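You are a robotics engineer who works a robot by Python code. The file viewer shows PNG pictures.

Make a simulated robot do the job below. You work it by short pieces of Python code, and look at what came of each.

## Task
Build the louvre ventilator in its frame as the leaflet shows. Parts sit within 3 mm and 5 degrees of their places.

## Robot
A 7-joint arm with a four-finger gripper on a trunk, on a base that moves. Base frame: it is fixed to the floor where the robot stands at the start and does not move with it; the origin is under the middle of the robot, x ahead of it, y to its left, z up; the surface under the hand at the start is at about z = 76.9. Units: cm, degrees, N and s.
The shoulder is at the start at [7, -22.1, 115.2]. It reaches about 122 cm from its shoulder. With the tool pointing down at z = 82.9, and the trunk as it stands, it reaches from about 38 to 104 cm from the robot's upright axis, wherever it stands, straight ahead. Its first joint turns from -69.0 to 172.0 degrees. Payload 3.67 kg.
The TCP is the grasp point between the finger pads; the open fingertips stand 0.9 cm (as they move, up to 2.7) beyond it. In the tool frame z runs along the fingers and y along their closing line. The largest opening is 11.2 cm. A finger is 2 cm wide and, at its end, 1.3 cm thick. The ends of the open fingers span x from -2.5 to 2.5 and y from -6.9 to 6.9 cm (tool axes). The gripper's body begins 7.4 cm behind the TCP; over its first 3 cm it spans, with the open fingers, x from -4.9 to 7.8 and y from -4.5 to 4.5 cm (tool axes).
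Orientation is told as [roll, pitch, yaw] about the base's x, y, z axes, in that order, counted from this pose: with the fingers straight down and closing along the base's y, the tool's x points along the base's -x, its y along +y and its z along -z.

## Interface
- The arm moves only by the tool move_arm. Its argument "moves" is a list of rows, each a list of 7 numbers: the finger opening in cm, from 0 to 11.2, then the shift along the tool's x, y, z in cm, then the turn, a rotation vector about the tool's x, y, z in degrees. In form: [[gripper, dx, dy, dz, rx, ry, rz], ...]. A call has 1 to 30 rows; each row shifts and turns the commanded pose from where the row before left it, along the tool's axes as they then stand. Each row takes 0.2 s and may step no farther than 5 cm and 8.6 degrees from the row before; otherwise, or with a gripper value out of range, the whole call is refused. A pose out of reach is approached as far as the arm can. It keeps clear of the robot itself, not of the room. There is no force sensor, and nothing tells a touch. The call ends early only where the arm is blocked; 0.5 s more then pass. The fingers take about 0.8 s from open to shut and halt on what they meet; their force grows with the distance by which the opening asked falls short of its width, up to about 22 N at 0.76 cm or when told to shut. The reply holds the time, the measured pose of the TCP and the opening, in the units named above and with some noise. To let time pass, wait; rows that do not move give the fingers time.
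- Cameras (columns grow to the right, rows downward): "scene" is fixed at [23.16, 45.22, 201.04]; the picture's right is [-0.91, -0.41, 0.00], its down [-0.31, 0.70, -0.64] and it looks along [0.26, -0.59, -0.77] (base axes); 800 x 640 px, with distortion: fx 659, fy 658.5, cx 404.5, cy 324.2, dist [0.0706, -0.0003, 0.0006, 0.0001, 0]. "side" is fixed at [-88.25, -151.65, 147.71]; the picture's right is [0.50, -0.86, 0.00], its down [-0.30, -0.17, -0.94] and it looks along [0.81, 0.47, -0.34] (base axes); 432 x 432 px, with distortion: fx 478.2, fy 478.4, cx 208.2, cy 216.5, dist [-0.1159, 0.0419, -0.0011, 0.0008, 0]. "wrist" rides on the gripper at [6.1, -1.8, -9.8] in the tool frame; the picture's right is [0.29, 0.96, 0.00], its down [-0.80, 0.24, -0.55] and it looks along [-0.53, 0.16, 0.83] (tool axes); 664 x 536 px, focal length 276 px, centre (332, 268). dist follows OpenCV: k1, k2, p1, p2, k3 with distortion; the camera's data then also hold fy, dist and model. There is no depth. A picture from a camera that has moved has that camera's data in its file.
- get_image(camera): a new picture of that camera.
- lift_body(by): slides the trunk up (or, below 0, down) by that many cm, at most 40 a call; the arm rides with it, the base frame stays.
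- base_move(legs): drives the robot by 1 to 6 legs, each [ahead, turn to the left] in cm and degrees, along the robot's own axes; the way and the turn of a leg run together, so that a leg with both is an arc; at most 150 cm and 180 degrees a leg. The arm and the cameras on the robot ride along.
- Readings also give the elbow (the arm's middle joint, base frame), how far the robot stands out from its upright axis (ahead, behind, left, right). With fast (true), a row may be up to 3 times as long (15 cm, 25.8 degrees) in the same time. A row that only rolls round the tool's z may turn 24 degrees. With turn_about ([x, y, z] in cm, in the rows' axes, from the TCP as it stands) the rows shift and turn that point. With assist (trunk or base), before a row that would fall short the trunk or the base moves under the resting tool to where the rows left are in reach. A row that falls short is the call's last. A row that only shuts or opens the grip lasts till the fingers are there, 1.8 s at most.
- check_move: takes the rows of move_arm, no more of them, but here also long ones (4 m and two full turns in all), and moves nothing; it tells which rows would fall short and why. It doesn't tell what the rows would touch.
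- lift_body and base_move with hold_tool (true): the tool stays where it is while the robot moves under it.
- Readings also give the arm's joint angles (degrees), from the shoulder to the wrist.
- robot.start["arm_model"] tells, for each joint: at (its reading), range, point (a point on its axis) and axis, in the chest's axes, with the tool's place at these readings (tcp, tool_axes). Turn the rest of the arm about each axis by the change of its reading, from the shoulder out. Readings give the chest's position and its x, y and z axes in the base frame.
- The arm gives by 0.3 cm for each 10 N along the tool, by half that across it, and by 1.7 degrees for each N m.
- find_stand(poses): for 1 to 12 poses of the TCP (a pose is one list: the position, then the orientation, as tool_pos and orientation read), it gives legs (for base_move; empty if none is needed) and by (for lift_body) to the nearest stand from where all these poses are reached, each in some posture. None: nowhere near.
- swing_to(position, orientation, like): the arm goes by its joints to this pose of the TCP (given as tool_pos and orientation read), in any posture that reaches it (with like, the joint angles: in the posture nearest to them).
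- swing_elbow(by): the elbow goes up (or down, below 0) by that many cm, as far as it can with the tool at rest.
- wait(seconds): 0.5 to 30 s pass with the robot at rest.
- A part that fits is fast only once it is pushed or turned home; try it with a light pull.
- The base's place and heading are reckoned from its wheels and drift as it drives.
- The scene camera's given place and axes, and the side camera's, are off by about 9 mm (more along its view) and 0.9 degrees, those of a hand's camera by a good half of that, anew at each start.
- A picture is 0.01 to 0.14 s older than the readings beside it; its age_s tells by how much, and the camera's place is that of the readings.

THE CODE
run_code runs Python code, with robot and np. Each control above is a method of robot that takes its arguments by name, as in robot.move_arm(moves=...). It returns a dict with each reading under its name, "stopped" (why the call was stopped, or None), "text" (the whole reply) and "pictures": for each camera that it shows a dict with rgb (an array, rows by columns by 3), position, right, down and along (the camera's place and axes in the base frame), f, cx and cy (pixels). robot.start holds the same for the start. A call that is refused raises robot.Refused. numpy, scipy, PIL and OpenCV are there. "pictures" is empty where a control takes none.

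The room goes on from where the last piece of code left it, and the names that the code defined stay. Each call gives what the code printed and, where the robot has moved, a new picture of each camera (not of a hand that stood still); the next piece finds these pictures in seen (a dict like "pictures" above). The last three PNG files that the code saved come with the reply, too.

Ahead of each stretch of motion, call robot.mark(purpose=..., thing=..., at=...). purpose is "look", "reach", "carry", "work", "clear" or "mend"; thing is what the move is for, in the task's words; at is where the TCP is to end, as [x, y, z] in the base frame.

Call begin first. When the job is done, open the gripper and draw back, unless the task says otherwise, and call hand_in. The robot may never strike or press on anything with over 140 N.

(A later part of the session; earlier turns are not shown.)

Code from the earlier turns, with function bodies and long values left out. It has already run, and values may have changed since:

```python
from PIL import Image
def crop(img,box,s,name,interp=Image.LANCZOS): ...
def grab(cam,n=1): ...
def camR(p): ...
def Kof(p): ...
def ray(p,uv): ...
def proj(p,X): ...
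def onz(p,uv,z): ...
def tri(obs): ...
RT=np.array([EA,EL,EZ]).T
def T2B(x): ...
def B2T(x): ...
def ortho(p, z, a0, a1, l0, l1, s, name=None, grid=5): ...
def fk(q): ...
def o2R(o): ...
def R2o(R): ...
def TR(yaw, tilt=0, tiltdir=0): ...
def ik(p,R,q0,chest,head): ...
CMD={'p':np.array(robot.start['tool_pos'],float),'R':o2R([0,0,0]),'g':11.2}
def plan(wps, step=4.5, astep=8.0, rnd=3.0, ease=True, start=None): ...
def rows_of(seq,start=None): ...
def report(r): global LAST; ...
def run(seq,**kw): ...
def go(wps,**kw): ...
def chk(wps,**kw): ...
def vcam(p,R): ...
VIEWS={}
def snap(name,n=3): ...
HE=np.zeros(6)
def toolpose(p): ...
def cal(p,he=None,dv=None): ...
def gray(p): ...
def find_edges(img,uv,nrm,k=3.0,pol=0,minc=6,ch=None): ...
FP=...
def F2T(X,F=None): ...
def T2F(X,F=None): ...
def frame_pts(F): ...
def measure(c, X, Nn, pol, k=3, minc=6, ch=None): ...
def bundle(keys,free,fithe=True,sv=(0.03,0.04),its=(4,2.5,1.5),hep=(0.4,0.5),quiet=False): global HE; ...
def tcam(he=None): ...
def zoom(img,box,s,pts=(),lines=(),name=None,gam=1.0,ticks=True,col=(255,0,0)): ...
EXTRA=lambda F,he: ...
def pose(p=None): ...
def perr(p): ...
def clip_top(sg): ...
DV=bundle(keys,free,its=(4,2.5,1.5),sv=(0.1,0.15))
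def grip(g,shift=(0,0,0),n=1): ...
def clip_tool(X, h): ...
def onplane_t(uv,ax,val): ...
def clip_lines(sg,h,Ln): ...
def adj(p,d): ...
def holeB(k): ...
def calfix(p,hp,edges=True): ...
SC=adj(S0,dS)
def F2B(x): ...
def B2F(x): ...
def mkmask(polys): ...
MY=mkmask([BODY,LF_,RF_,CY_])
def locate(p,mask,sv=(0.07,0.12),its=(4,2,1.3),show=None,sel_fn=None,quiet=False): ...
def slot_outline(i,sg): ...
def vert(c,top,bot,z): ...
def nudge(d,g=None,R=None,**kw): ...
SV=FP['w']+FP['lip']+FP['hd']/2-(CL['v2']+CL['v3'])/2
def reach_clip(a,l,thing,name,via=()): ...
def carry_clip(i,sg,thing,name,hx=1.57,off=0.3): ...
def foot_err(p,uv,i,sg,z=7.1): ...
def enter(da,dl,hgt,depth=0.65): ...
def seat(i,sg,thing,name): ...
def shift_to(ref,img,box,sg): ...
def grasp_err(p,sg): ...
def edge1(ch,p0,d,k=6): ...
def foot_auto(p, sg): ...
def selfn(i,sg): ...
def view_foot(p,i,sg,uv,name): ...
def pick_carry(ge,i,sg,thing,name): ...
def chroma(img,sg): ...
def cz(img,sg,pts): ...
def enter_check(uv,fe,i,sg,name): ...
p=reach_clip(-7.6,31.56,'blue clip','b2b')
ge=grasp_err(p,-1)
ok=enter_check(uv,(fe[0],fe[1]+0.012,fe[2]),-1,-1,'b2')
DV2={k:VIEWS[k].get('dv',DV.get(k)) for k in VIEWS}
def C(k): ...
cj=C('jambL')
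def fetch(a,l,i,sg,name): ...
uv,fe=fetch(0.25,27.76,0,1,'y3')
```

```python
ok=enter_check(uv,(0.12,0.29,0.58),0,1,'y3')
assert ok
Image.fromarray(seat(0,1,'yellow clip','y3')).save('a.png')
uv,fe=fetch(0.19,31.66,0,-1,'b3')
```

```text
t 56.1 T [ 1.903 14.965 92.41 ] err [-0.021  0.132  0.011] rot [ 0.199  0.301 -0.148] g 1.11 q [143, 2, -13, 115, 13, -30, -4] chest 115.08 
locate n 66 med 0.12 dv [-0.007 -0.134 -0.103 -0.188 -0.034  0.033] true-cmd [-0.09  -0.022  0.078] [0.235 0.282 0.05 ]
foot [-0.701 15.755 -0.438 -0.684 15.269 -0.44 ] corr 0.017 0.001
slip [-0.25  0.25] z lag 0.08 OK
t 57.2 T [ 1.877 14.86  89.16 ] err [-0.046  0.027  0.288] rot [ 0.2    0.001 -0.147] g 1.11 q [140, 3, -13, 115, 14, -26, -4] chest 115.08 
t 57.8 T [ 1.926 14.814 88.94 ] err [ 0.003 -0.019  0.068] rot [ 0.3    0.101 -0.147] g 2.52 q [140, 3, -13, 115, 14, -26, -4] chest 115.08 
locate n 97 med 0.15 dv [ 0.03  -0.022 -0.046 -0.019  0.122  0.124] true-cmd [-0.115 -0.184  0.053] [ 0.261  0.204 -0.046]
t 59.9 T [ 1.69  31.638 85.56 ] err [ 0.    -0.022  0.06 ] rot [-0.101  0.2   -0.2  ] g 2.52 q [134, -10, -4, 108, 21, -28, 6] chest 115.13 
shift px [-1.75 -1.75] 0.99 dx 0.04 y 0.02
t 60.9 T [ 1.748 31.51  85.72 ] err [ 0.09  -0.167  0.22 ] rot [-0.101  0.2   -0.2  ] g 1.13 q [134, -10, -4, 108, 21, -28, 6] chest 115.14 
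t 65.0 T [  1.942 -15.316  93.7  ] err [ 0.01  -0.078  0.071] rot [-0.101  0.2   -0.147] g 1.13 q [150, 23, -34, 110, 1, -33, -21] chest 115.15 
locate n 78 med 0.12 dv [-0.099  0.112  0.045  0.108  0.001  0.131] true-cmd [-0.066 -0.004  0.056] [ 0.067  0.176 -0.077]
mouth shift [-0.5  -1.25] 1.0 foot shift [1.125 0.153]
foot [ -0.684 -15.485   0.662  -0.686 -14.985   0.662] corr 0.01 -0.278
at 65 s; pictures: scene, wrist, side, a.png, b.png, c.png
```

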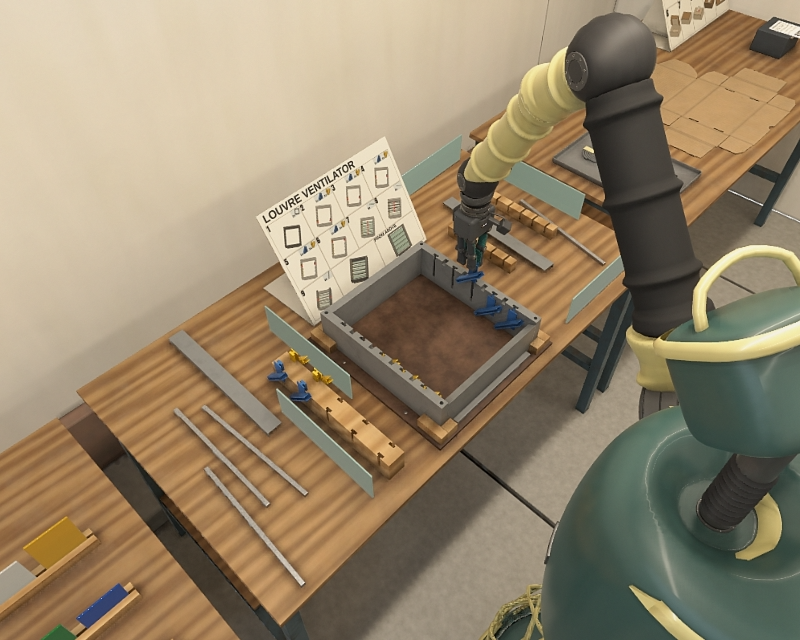

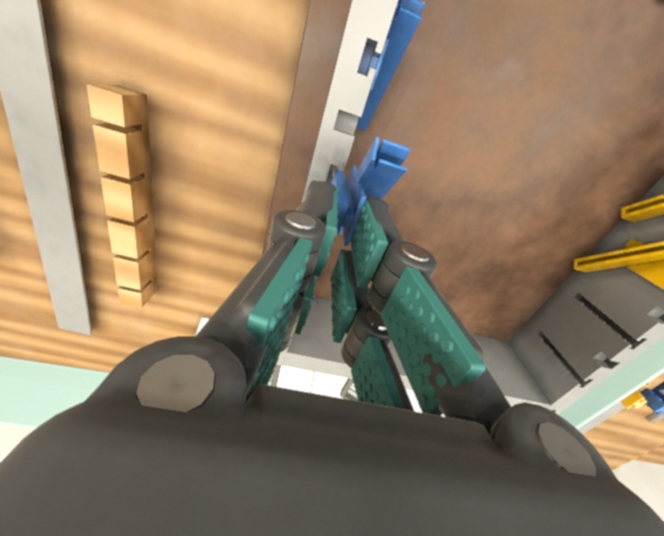

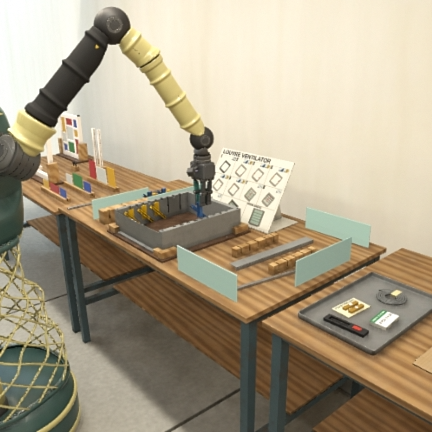

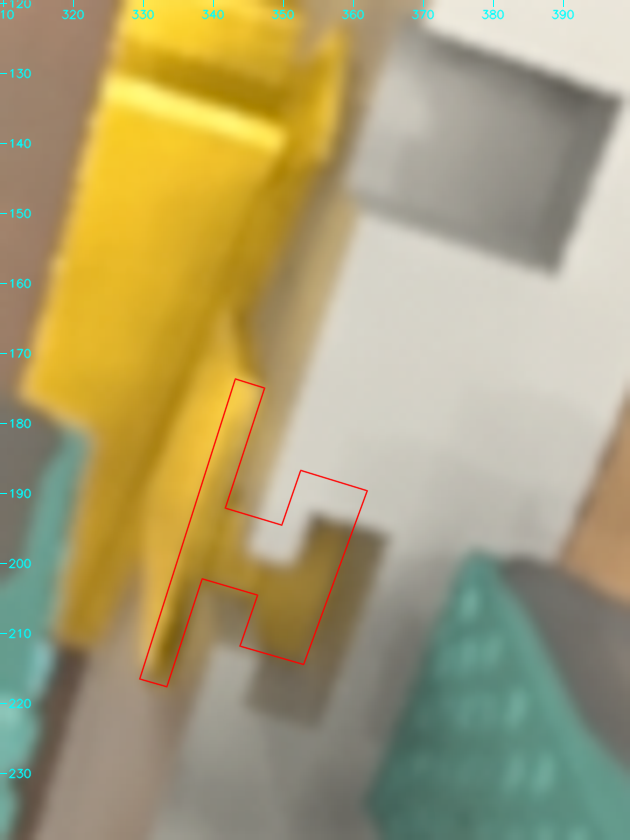

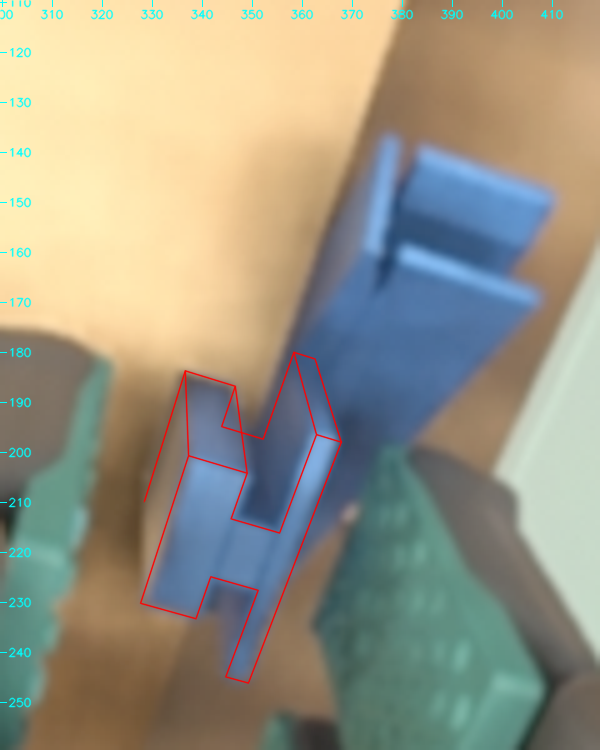

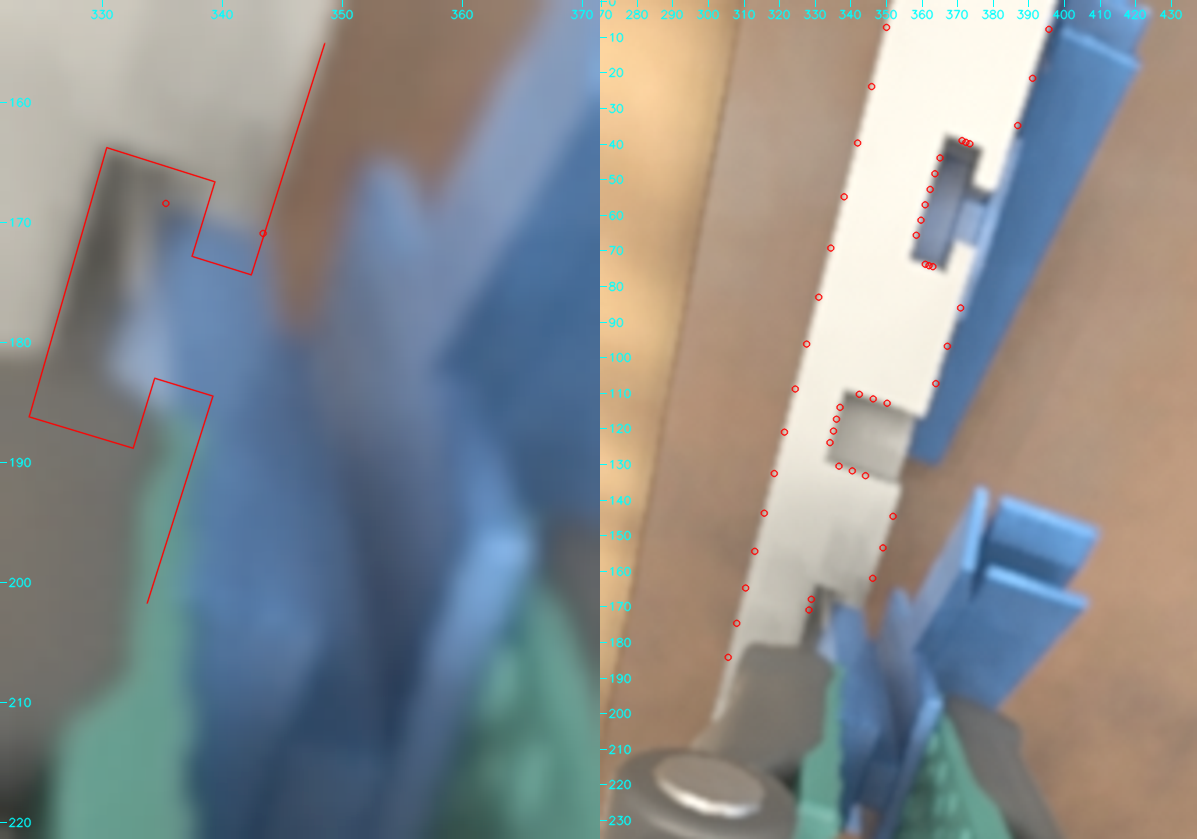

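```python
ok=enter_check(uv,(fe[0]-0.01,fe[1],fe[2]),0,-1,'b3')
assert ok
Image.fromarray(seat(0,-1,'blue clip','b3')).save('a.png')
uv,fe=fetch(8.04,27.72,1,1,'y4')
```

```text
t 66.5 T [  1.812 -15.629  92.53 ] err [-0.12  -0.114  0.213] rot [-0.101  0.2   -0.147] g 1.13 q [149, 24, -34, 110, 1, -32, -21] chest 115.14 
locate n 74 med 0.12 dv [0.027 0.089 0.03  0.036 0.008 0.117] true-cmd [-0.09  -0.004  0.06 ] [ 0.095  0.146 -0.101]
foot [ -0.706 -15.758  -0.648  -0.708 -15.258  -0.647] corr 0.032 -0.005
slip [0. 0.] z lag 0.06 OK
t 68.0 T [  1.928 -15.598  88.98 ] err [-0.004 -0.082  0.09 ] rot [-0.101  0.2   -0.147] g 1.13 q [146, 25, -32, 110, 1, -29, -21] chest 115.28 
t 68.8 T [  1.827 -15.411  89.13 ] err [-0.104  0.104  0.24 ] rot [-0.     0.1   -0.047] g 2.51 q [146, 25, -32, 110, 1, -29, -21] chest 115.29 
locate n 107 med 0.1 dv [-0.016  0.111 -0.085 -0.016  0.059  0.012] true-cmd [-0.079  0.148  0.2  ] [ 0.008  0.214 -0.046]
t 73.1 T [ 9.4   27.708 85.63 ] err [-0.14  -0.012  0.13 ] rot [-0.   0.1 -0.2] g 2.51 q [130, -5, -8, 99, 17, -33, 4] chest 115.26 
shift px [-1.5  4. ] 0.97 dx -0.15 y 0.09
t 73.9 T [ 9.572 27.792 85.59 ] err [-0.087 -0.008  0.09 ] rot [ 0.099  0.2   -0.2  ] g 1.14 q [130, -5, -8, 98, 17, -34, 4] chest 115.34 
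t 76.5 T [ 7.874 14.478 93.68 ] err [-0.111 -0.092  0.051] rot [-0.001  0.2   -0.147] g 1.14 q [140, 3, -14, 106, 12, -35, -3] chest 115.38 
locate n 50 med 0.09 dv [ 0.108 -0.145 -0.009 -0.01  -0.003  0.003] true-cmd [-0.224 -0.175  0.038] [-0.076  0.198 -0.018]
mouth shift [ 0.25 -0.75] 0.83 foot shift [ 0.605 -0.577]
foot [ 5.223 15.315  0.745  5.239 14.829  0.746] corr 0.275 0.441
at 77 s; pictures: scene, wrist, side, a.png, b.png, c.png
```

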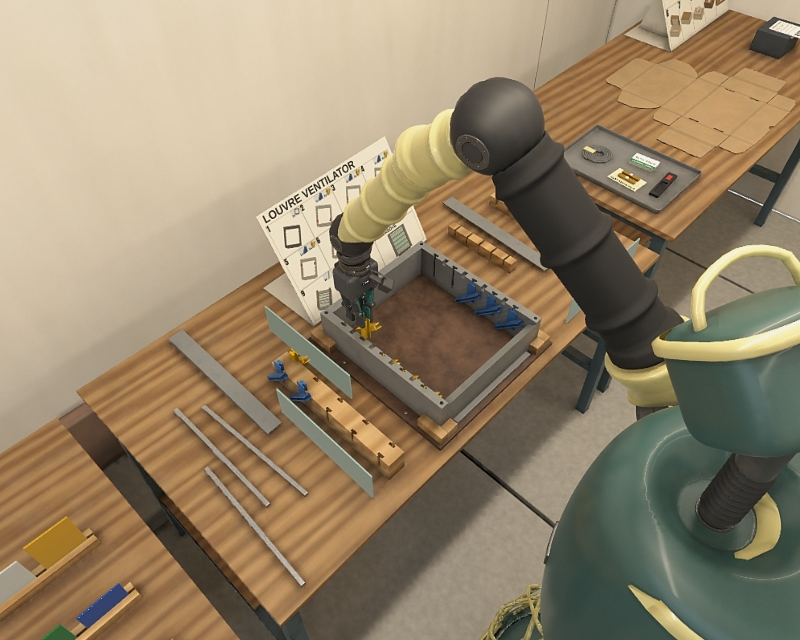

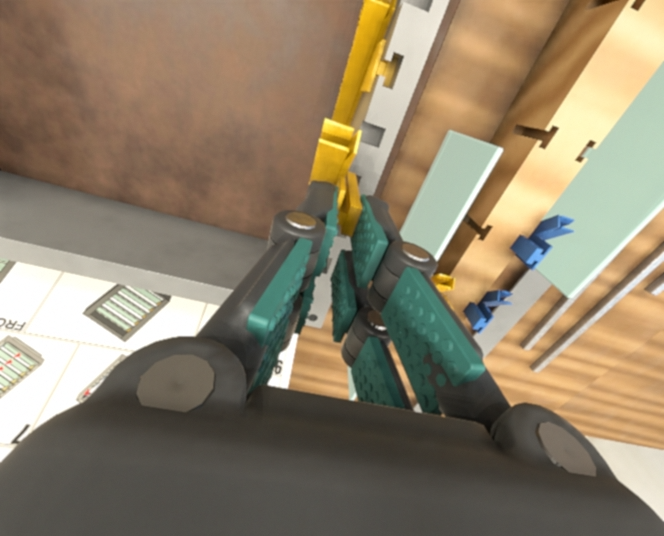

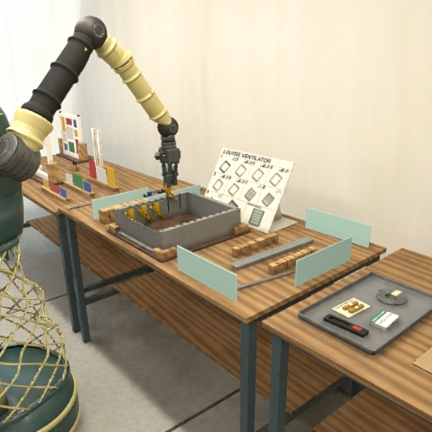

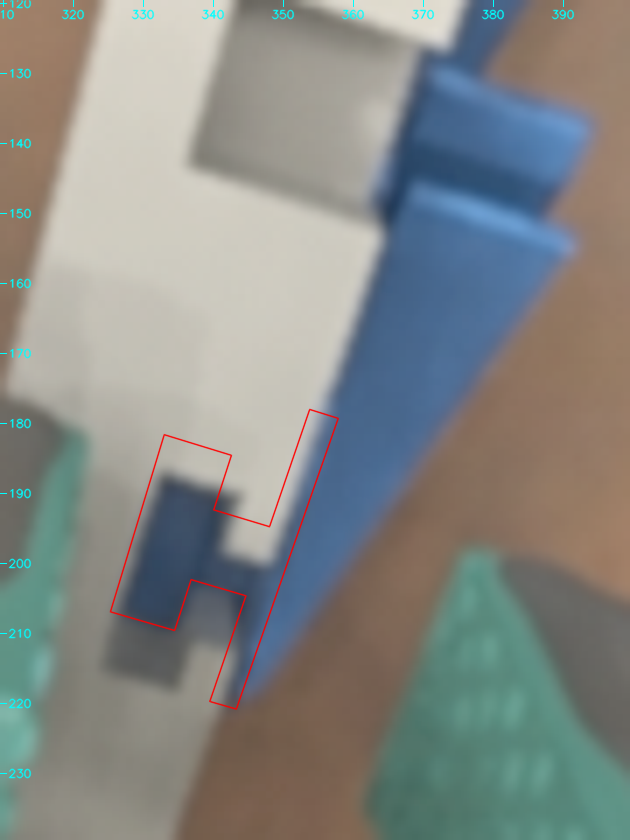

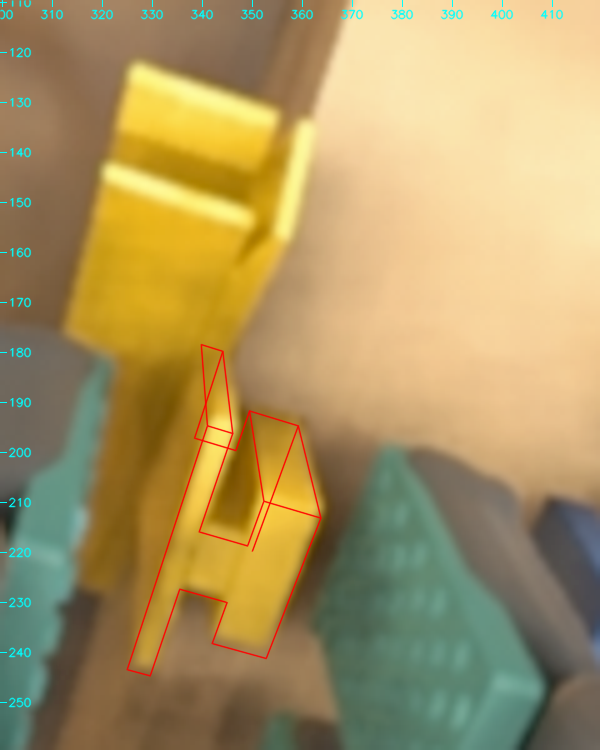

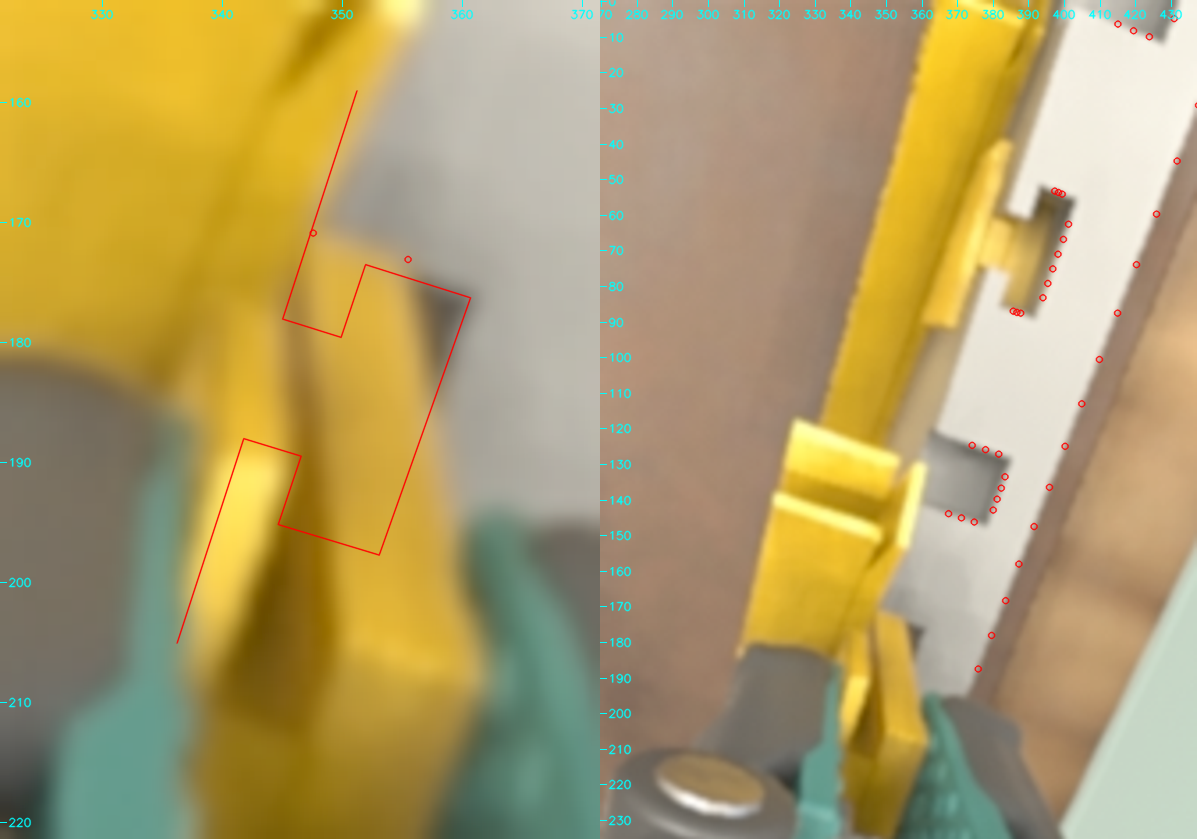

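```python
ok=enter_check(uv,(0.26,0.43,0.66),1,1,'y4')
assert ok
Image.fromarray(seat(1,1,'yellow clip','y4')).save('a.png')
uv,fe=fetch(8.05,31.72,1,-1,'b4')
```

```text
t 77.9 T [ 8.146 14.812 92.45 ] err [-0.099 -0.188  0.131] rot [-0.001  0.3   -0.147] g 1.14 q [139, 3, -14, 106, 12, -35, -3] chest 115.38 
locate n 45 med 0.09 dv [-0.033  0.001  0.012 -0.018 -0.114  0.15 ] true-cmd [-0.208 -0.124  0.104] [ 0.028  0.267 -0.033]
foot [ 5.492 15.808 -0.495  5.509 15.322 -0.495] corr 0.006 -0.052
slip [-0.5   0.25] z lag 0.1 OK
t 78.9 T [ 8.197 15.022 89.02 ] err [-0.048  0.022  0.175] rot [-0.001  0.3   -0.147] g 1.14 q [136, 4, -13, 106, 12, -32, -3] chest 115.38 
t 79.6 T [ 8.046 14.881 89.11 ] err [-0.199 -0.118  0.265] rot [ 0.099  0.2   -0.147] g 2.52 q [136, 4, -13, 106, 12, -32, -3] chest 115.38 
locate n 81 med 0.16 dv [-0.048 -0.06  -0.074 -0.023 -0.093  0.129] true-cmd [-0.251 -0.236  0.142] [ 0.12  0.22 -0.05]
t 81.9 T [ 9.48  31.709 85.66 ] err [-0.07  -0.011  0.16 ] rot [ 0.1    0.001 -0.   ] g 2.52 q [130, -8, -7, 97, 18, -35, 7] chest 115.33 
shift px [-5.5 -2.5] 0.99 dx 0.02 y -0.13
t 82.3 T [ 9.519 31.574 85.72 ] err [-0.013 -0.028  0.22 ] rot [ 0.1    0.001 -0.   ] g 1.1 q [130, -8, -7, 97, 18, -35, 7] chest 115.33 
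t 87.1 T [  7.95  -15.353  93.7  ] err [-0.163 -0.142  0.071] rot [0.1   0.    0.053] g 1.1 q [145, 24, -31, 102, 1, -37, -19] chest 115.29 
locate n 59 med 0.11 dv [-0.024  0.177 -0.097  0.034 -0.013  0.038] true-cmd [-0.241 -0.076  0.083] [ 0.185  0.031 -0.039]
mouth shift [-0.5 -0.5] 1.0 foot shift [ 1.399 -0.3  ]
foot [  5.312 -15.535   0.683   5.309 -15.036   0.685] corr 0.196 -0.227
at 87 s; pictures: scene, wrist, side, a.png, b.png, c.png
```

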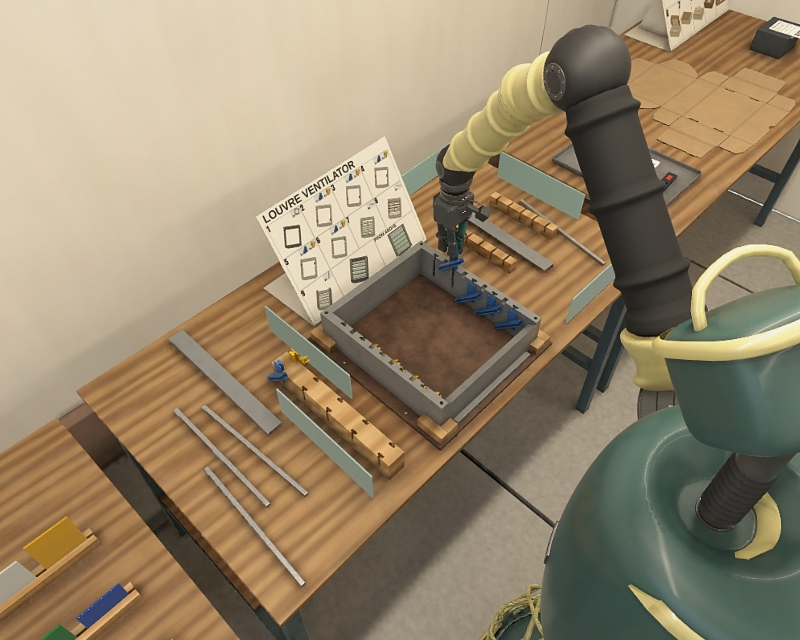

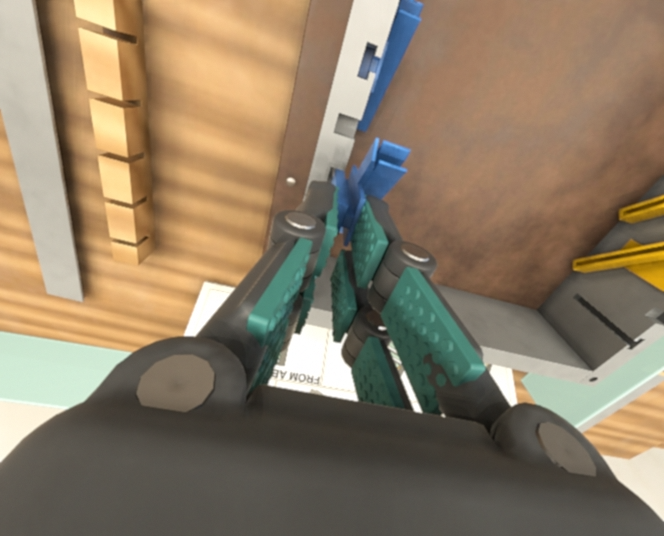

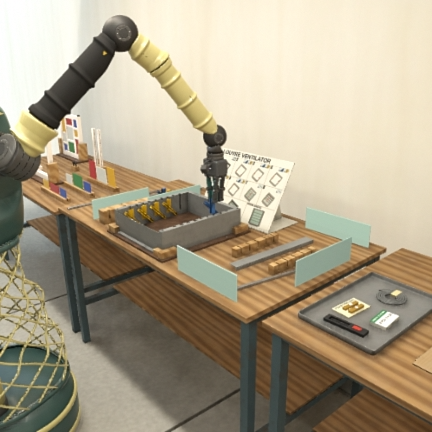

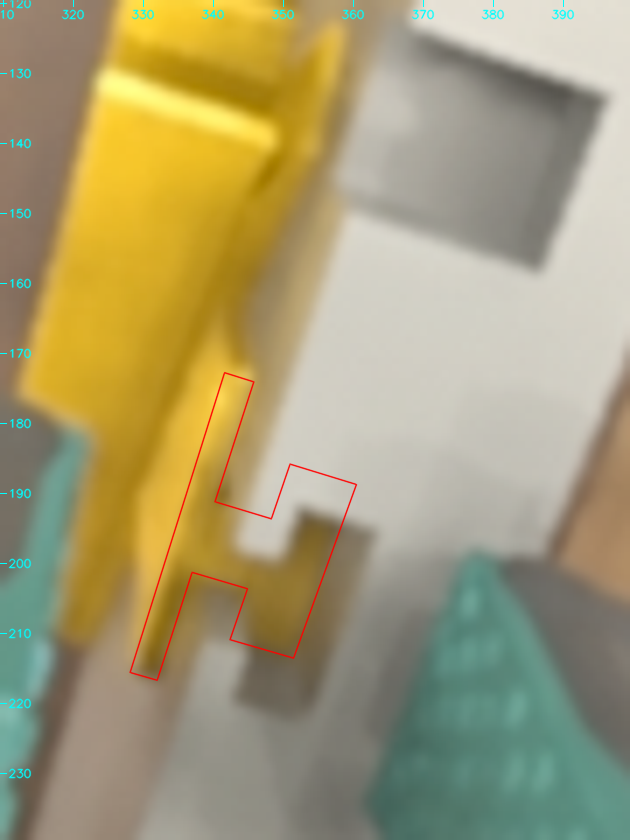

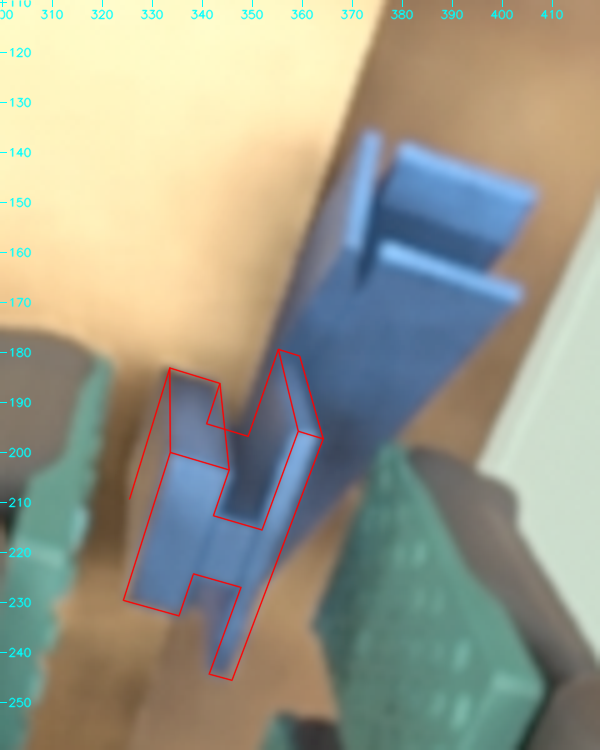

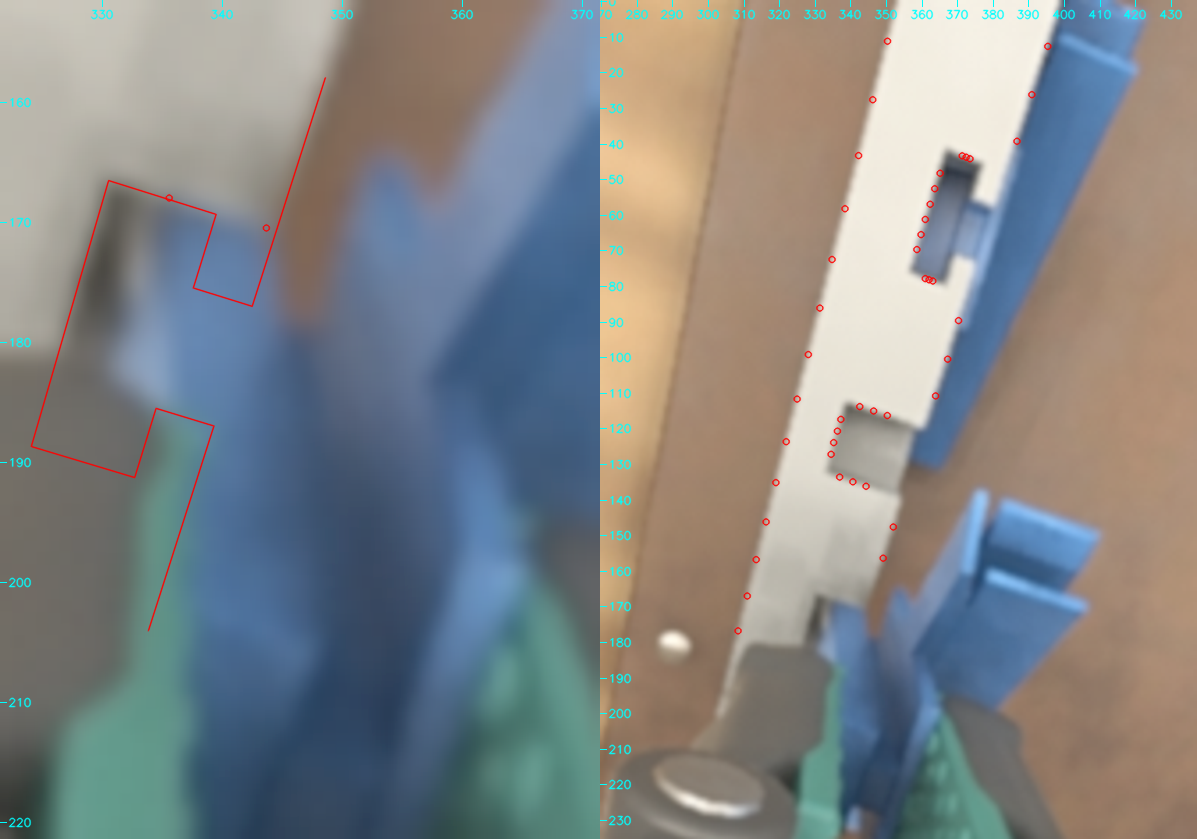

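```python
ok=enter_check(uv,(fe[0]-0.01,fe[1],fe[2]),1,-1,'b4')
assert ok
Image.fromarray(seat(1,-1,'blue clip','b4')).save('a.png')
_cc=carry_clip
def carry_clip(i,sg,thing,name,off=0.3): return _cc(i,sg,thing,name,hx=1.8,off=off-(0.1 if sg>0 else 0))
uv,fe=fetch(15.95,27.78,2,1,'y5')
```

```text
t 88.5 T [  8.087 -15.494  92.58 ] err [-0.212 -0.056  0.284] rot [-0.1   -0.    -0.047] g 1.1 q [144, 24, -31, 101, 1, -36, -19] chest 115.29 
locate n 55 med 0.15 dv [-0.067  0.21  -0.013  0.014 -0.066  0.059] true-cmd [-0.223 -0.014  0.165] [ 0.001  0.076 -0.019]
foot [  5.51  -15.724  -0.565   5.507 -15.225  -0.565] corr -0.002 -0.038
slip [0. 0.] z lag 0.17 OK
t 89.7 T [  8.231 -15.538  88.94 ] err [-0.068 -0.1    0.156] rot [ 0.     0.    -0.047] g 1.1 q [141, 26, -29, 101, 1, -34, -19] chest 115.3 
t 90.5 T [  8.117 -15.196  88.92 ] err [-0.183  0.242  0.136] rot [0.    0.    0.053] g 2.51 q [141, 26, -29, 101, 1, -34, -19] chest 115.29 
locate n 88 med 0.14 dv [-0.133  0.099  0.005  0.024  0.074 -0.072] true-cmd [-0.19   0.113  0.123] [ 0.063  0.157 -0.011]
t 94.6 T [17.446 27.575 85.59 ] err [-0.004 -0.205  0.09 ] rot [ 0.   0.  -0.1] g 2.51 q [125, -2, -9, 86, 14, -41, 6] chest 115.25 
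shift px [0.  0.5] 0.97 dx -0.02 y 0.11
t 95.6 T [17.462 27.794 85.62 ] err [-0.001 -0.081  0.12 ] rot [ 0.099  0.2   -0.1  ] g 1.14 q [125, -2, -9, 86, 14, -41, 6] chest 115.25 
t 98.2 T [14.364 14.436 93.78 ] err [-0.032 -0.262  0.151] rot [-0.001  0.3   -0.047] g 1.14 q [136, 5, -14, 96, 10, -41, -2] chest 115.37 
locate n 39 med 0.09 dv [-0.084  0.018 -0.011 -0.052  0.103 -0.071] true-cmd [-0.226 -0.281  0.102] [ 0.009  0.286 -0.009]
mouth shift [ 1. -4.] 0.84 foot shift [ 1.132 -1.791]
foot [11.547 15.325  0.814 11.563 14.841  0.814] corr 0.133 0.43
at 98 s; pictures: scene, wrist, side, a.png, b.png, c.png
```

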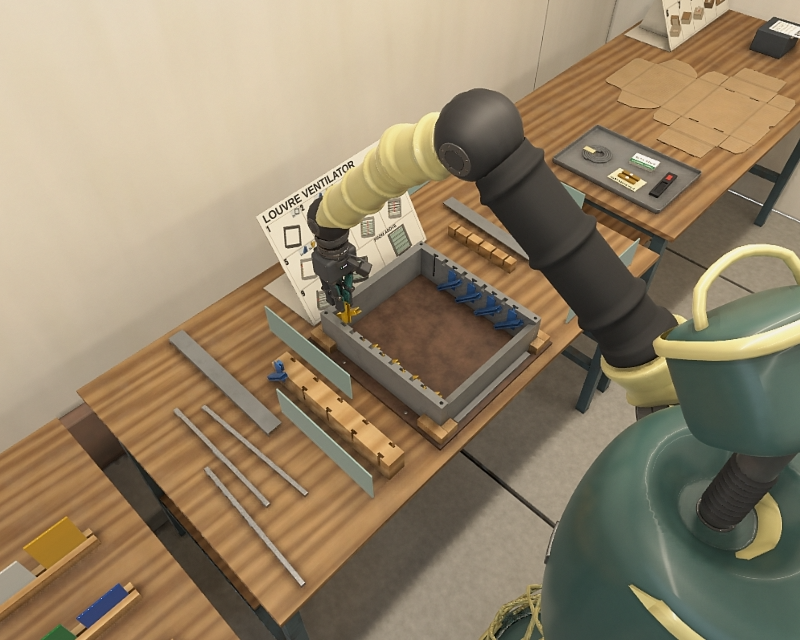

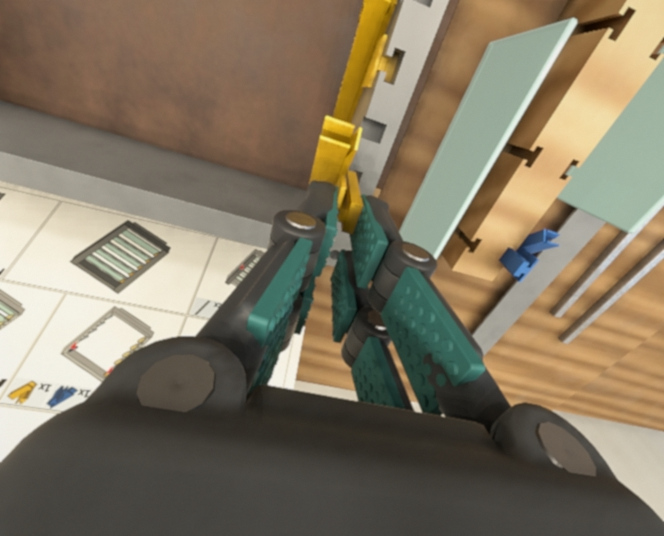

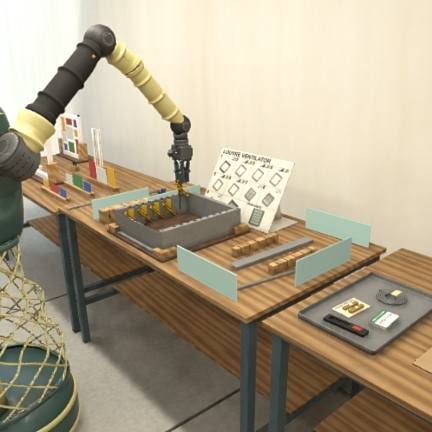

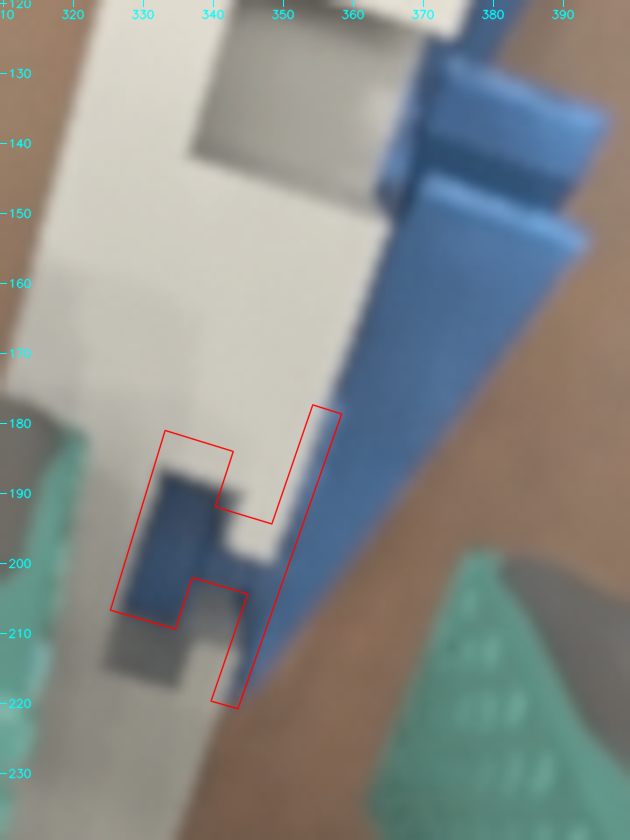

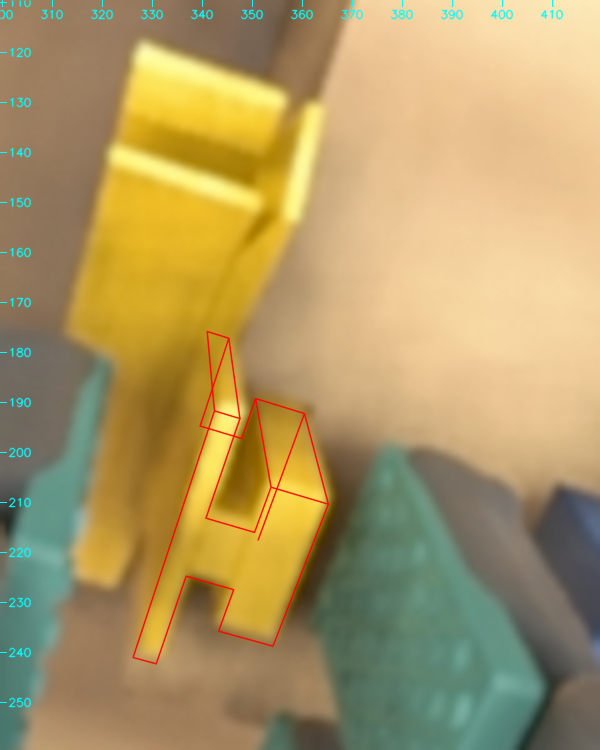

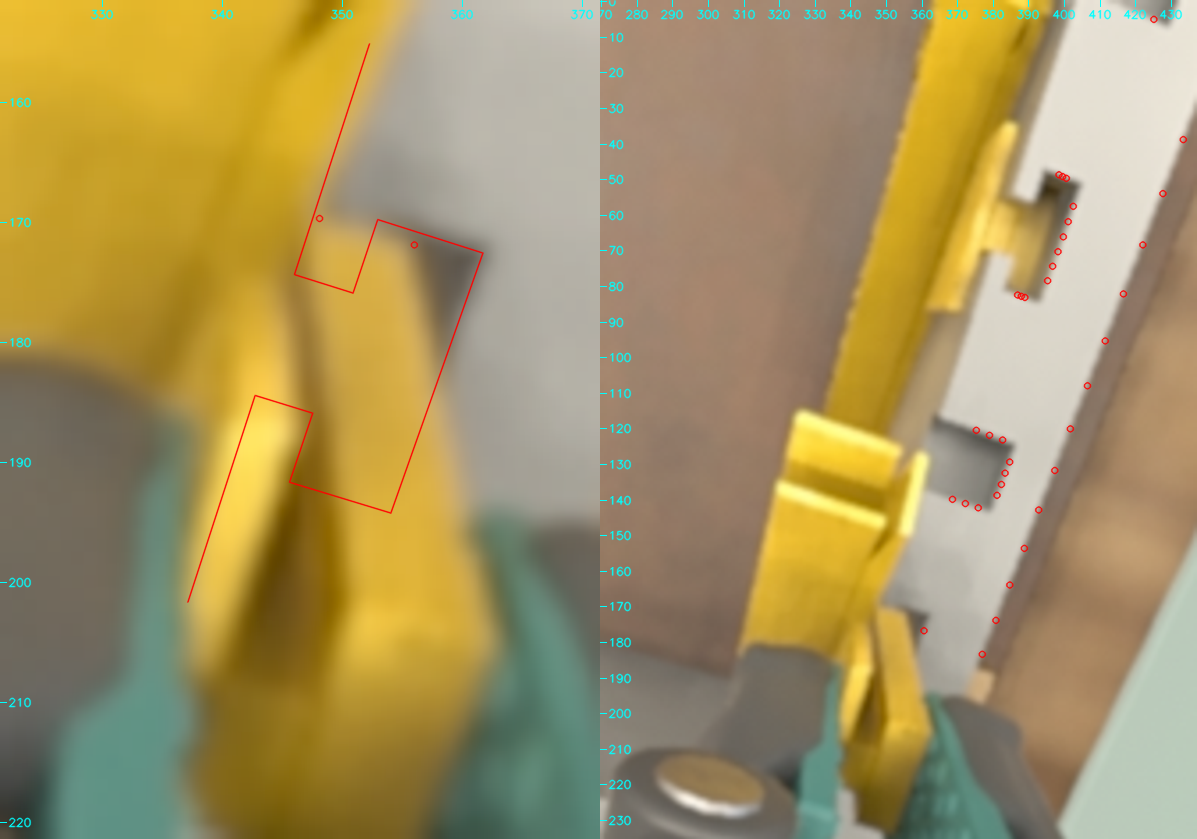

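```python
ok=enter_check(uv,(0.12,0.40,0.72),2,1,'y5')
assert ok
Image.fromarray(seat(2,1,'yellow clip','y5')).save('a.png')
uv,fe=fetch(15.88,31.72,2,-1,'b5')
```

```text
t 99.4 T [14.461 15.131 93.28 ] err [-0.055  0.034  1.021] rot [ 0.099  0.2   -0.047] g 1.14 q [135, 5, -14, 96, 11, -41, -2] chest 115.4 
locate n 35 med 0.13 dv [-0.049  0.037 -0.075 -0.098  0.018  0.055] true-cmd [-0.176 -0.16   0.868] [0.106 0.255 0.016]
foot [11.722 15.856  0.209 11.739 15.371  0.208] corr -0.043 -0.101
slip [-0.5  0.5] z lag 0.87 NOT IN
Traceback (most recent call last):
  File "code43", line 3, in <module>
    assert ok
           ^^
AssertionError
at 99 s; pictures: scene, wrist, side, c.png
```

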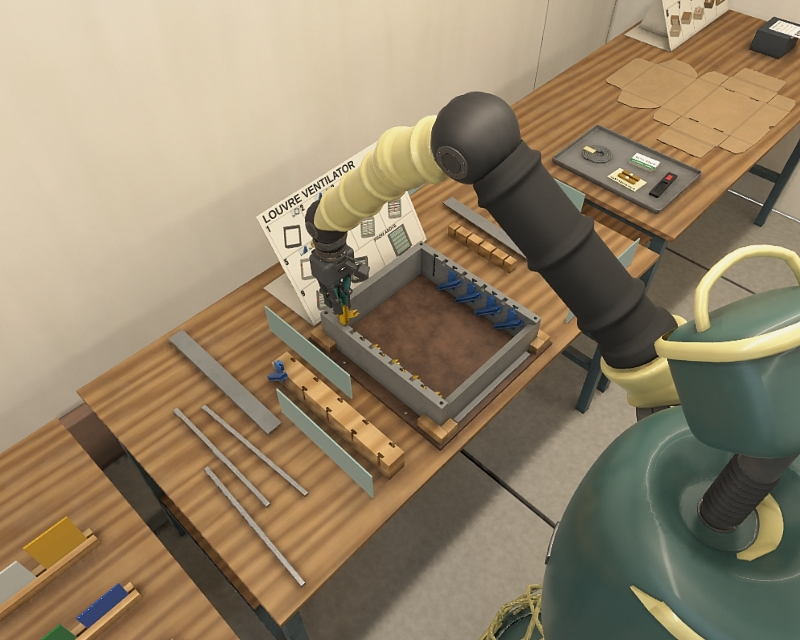

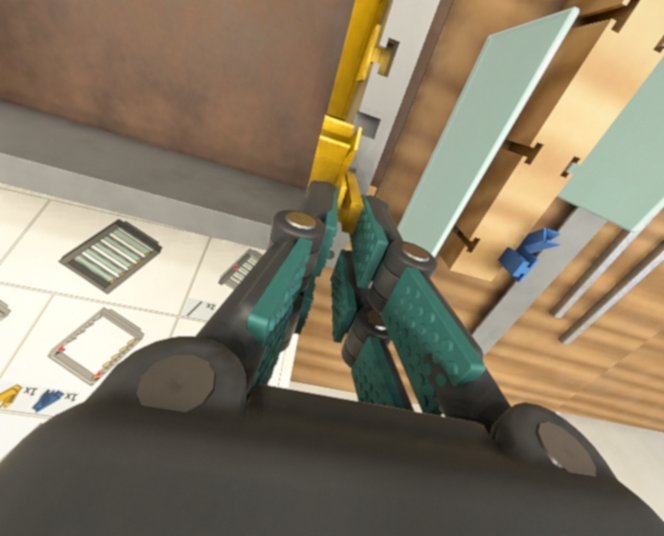

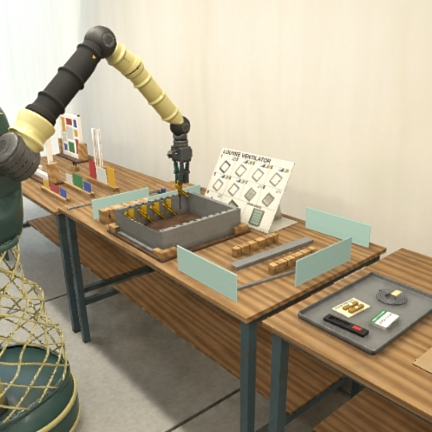

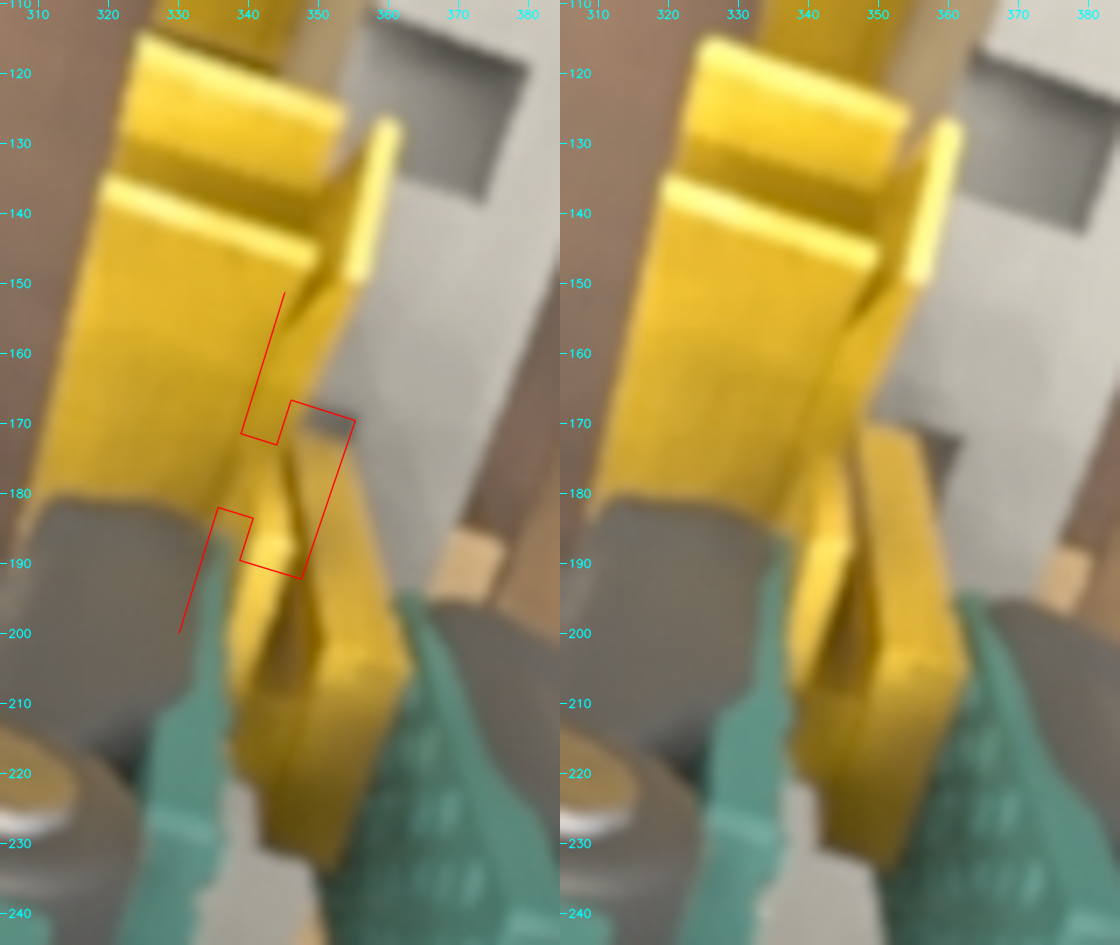

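```python
robot.mark(purpose='mend',thing='yellow clip',at=F2B([2*FP['pitch']+1.6,SV,3.0]).tolist())
p0=CMD['p'].copy()
run([(p0+RT@np.array(d),CMD['R'],0.2) for d in [(0,0,.7),(-.07,-.08,1.05)]])
p=snap('y5e',4);locate(p,MY,sel_fn=selfn(2,1))
uv=foot_auto(p,1);fe=foot_err(p,uv,2,1,7.1);view_foot(p,2,1,uv,'c.png')
```

```text
t 100.2 T [14.344 14.897 93.48 ] err [-0.102 -0.121  0.171] rot [ 0.099  0.2   -0.047] g 1.14 q [136, 4, -14, 96, 11, -41, -2] chest 115.22 
locate n 35 med 0.11 dv [-0.083 -0.02  -0.097 -0.015  0.081 -0.03 ] true-cmd [-0.199 -0.209  0.079] [ 0.035  0.14  -0.003]
mouth shift [ 0.75 -3.75] 0.87 foot shift [-0.742 -1.013]
foot [11.739 15.643  0.365 11.755 15.156  0.364] corr -0.059 0.113
at 100 s; pictures: scene, wrist, side, c.png
```

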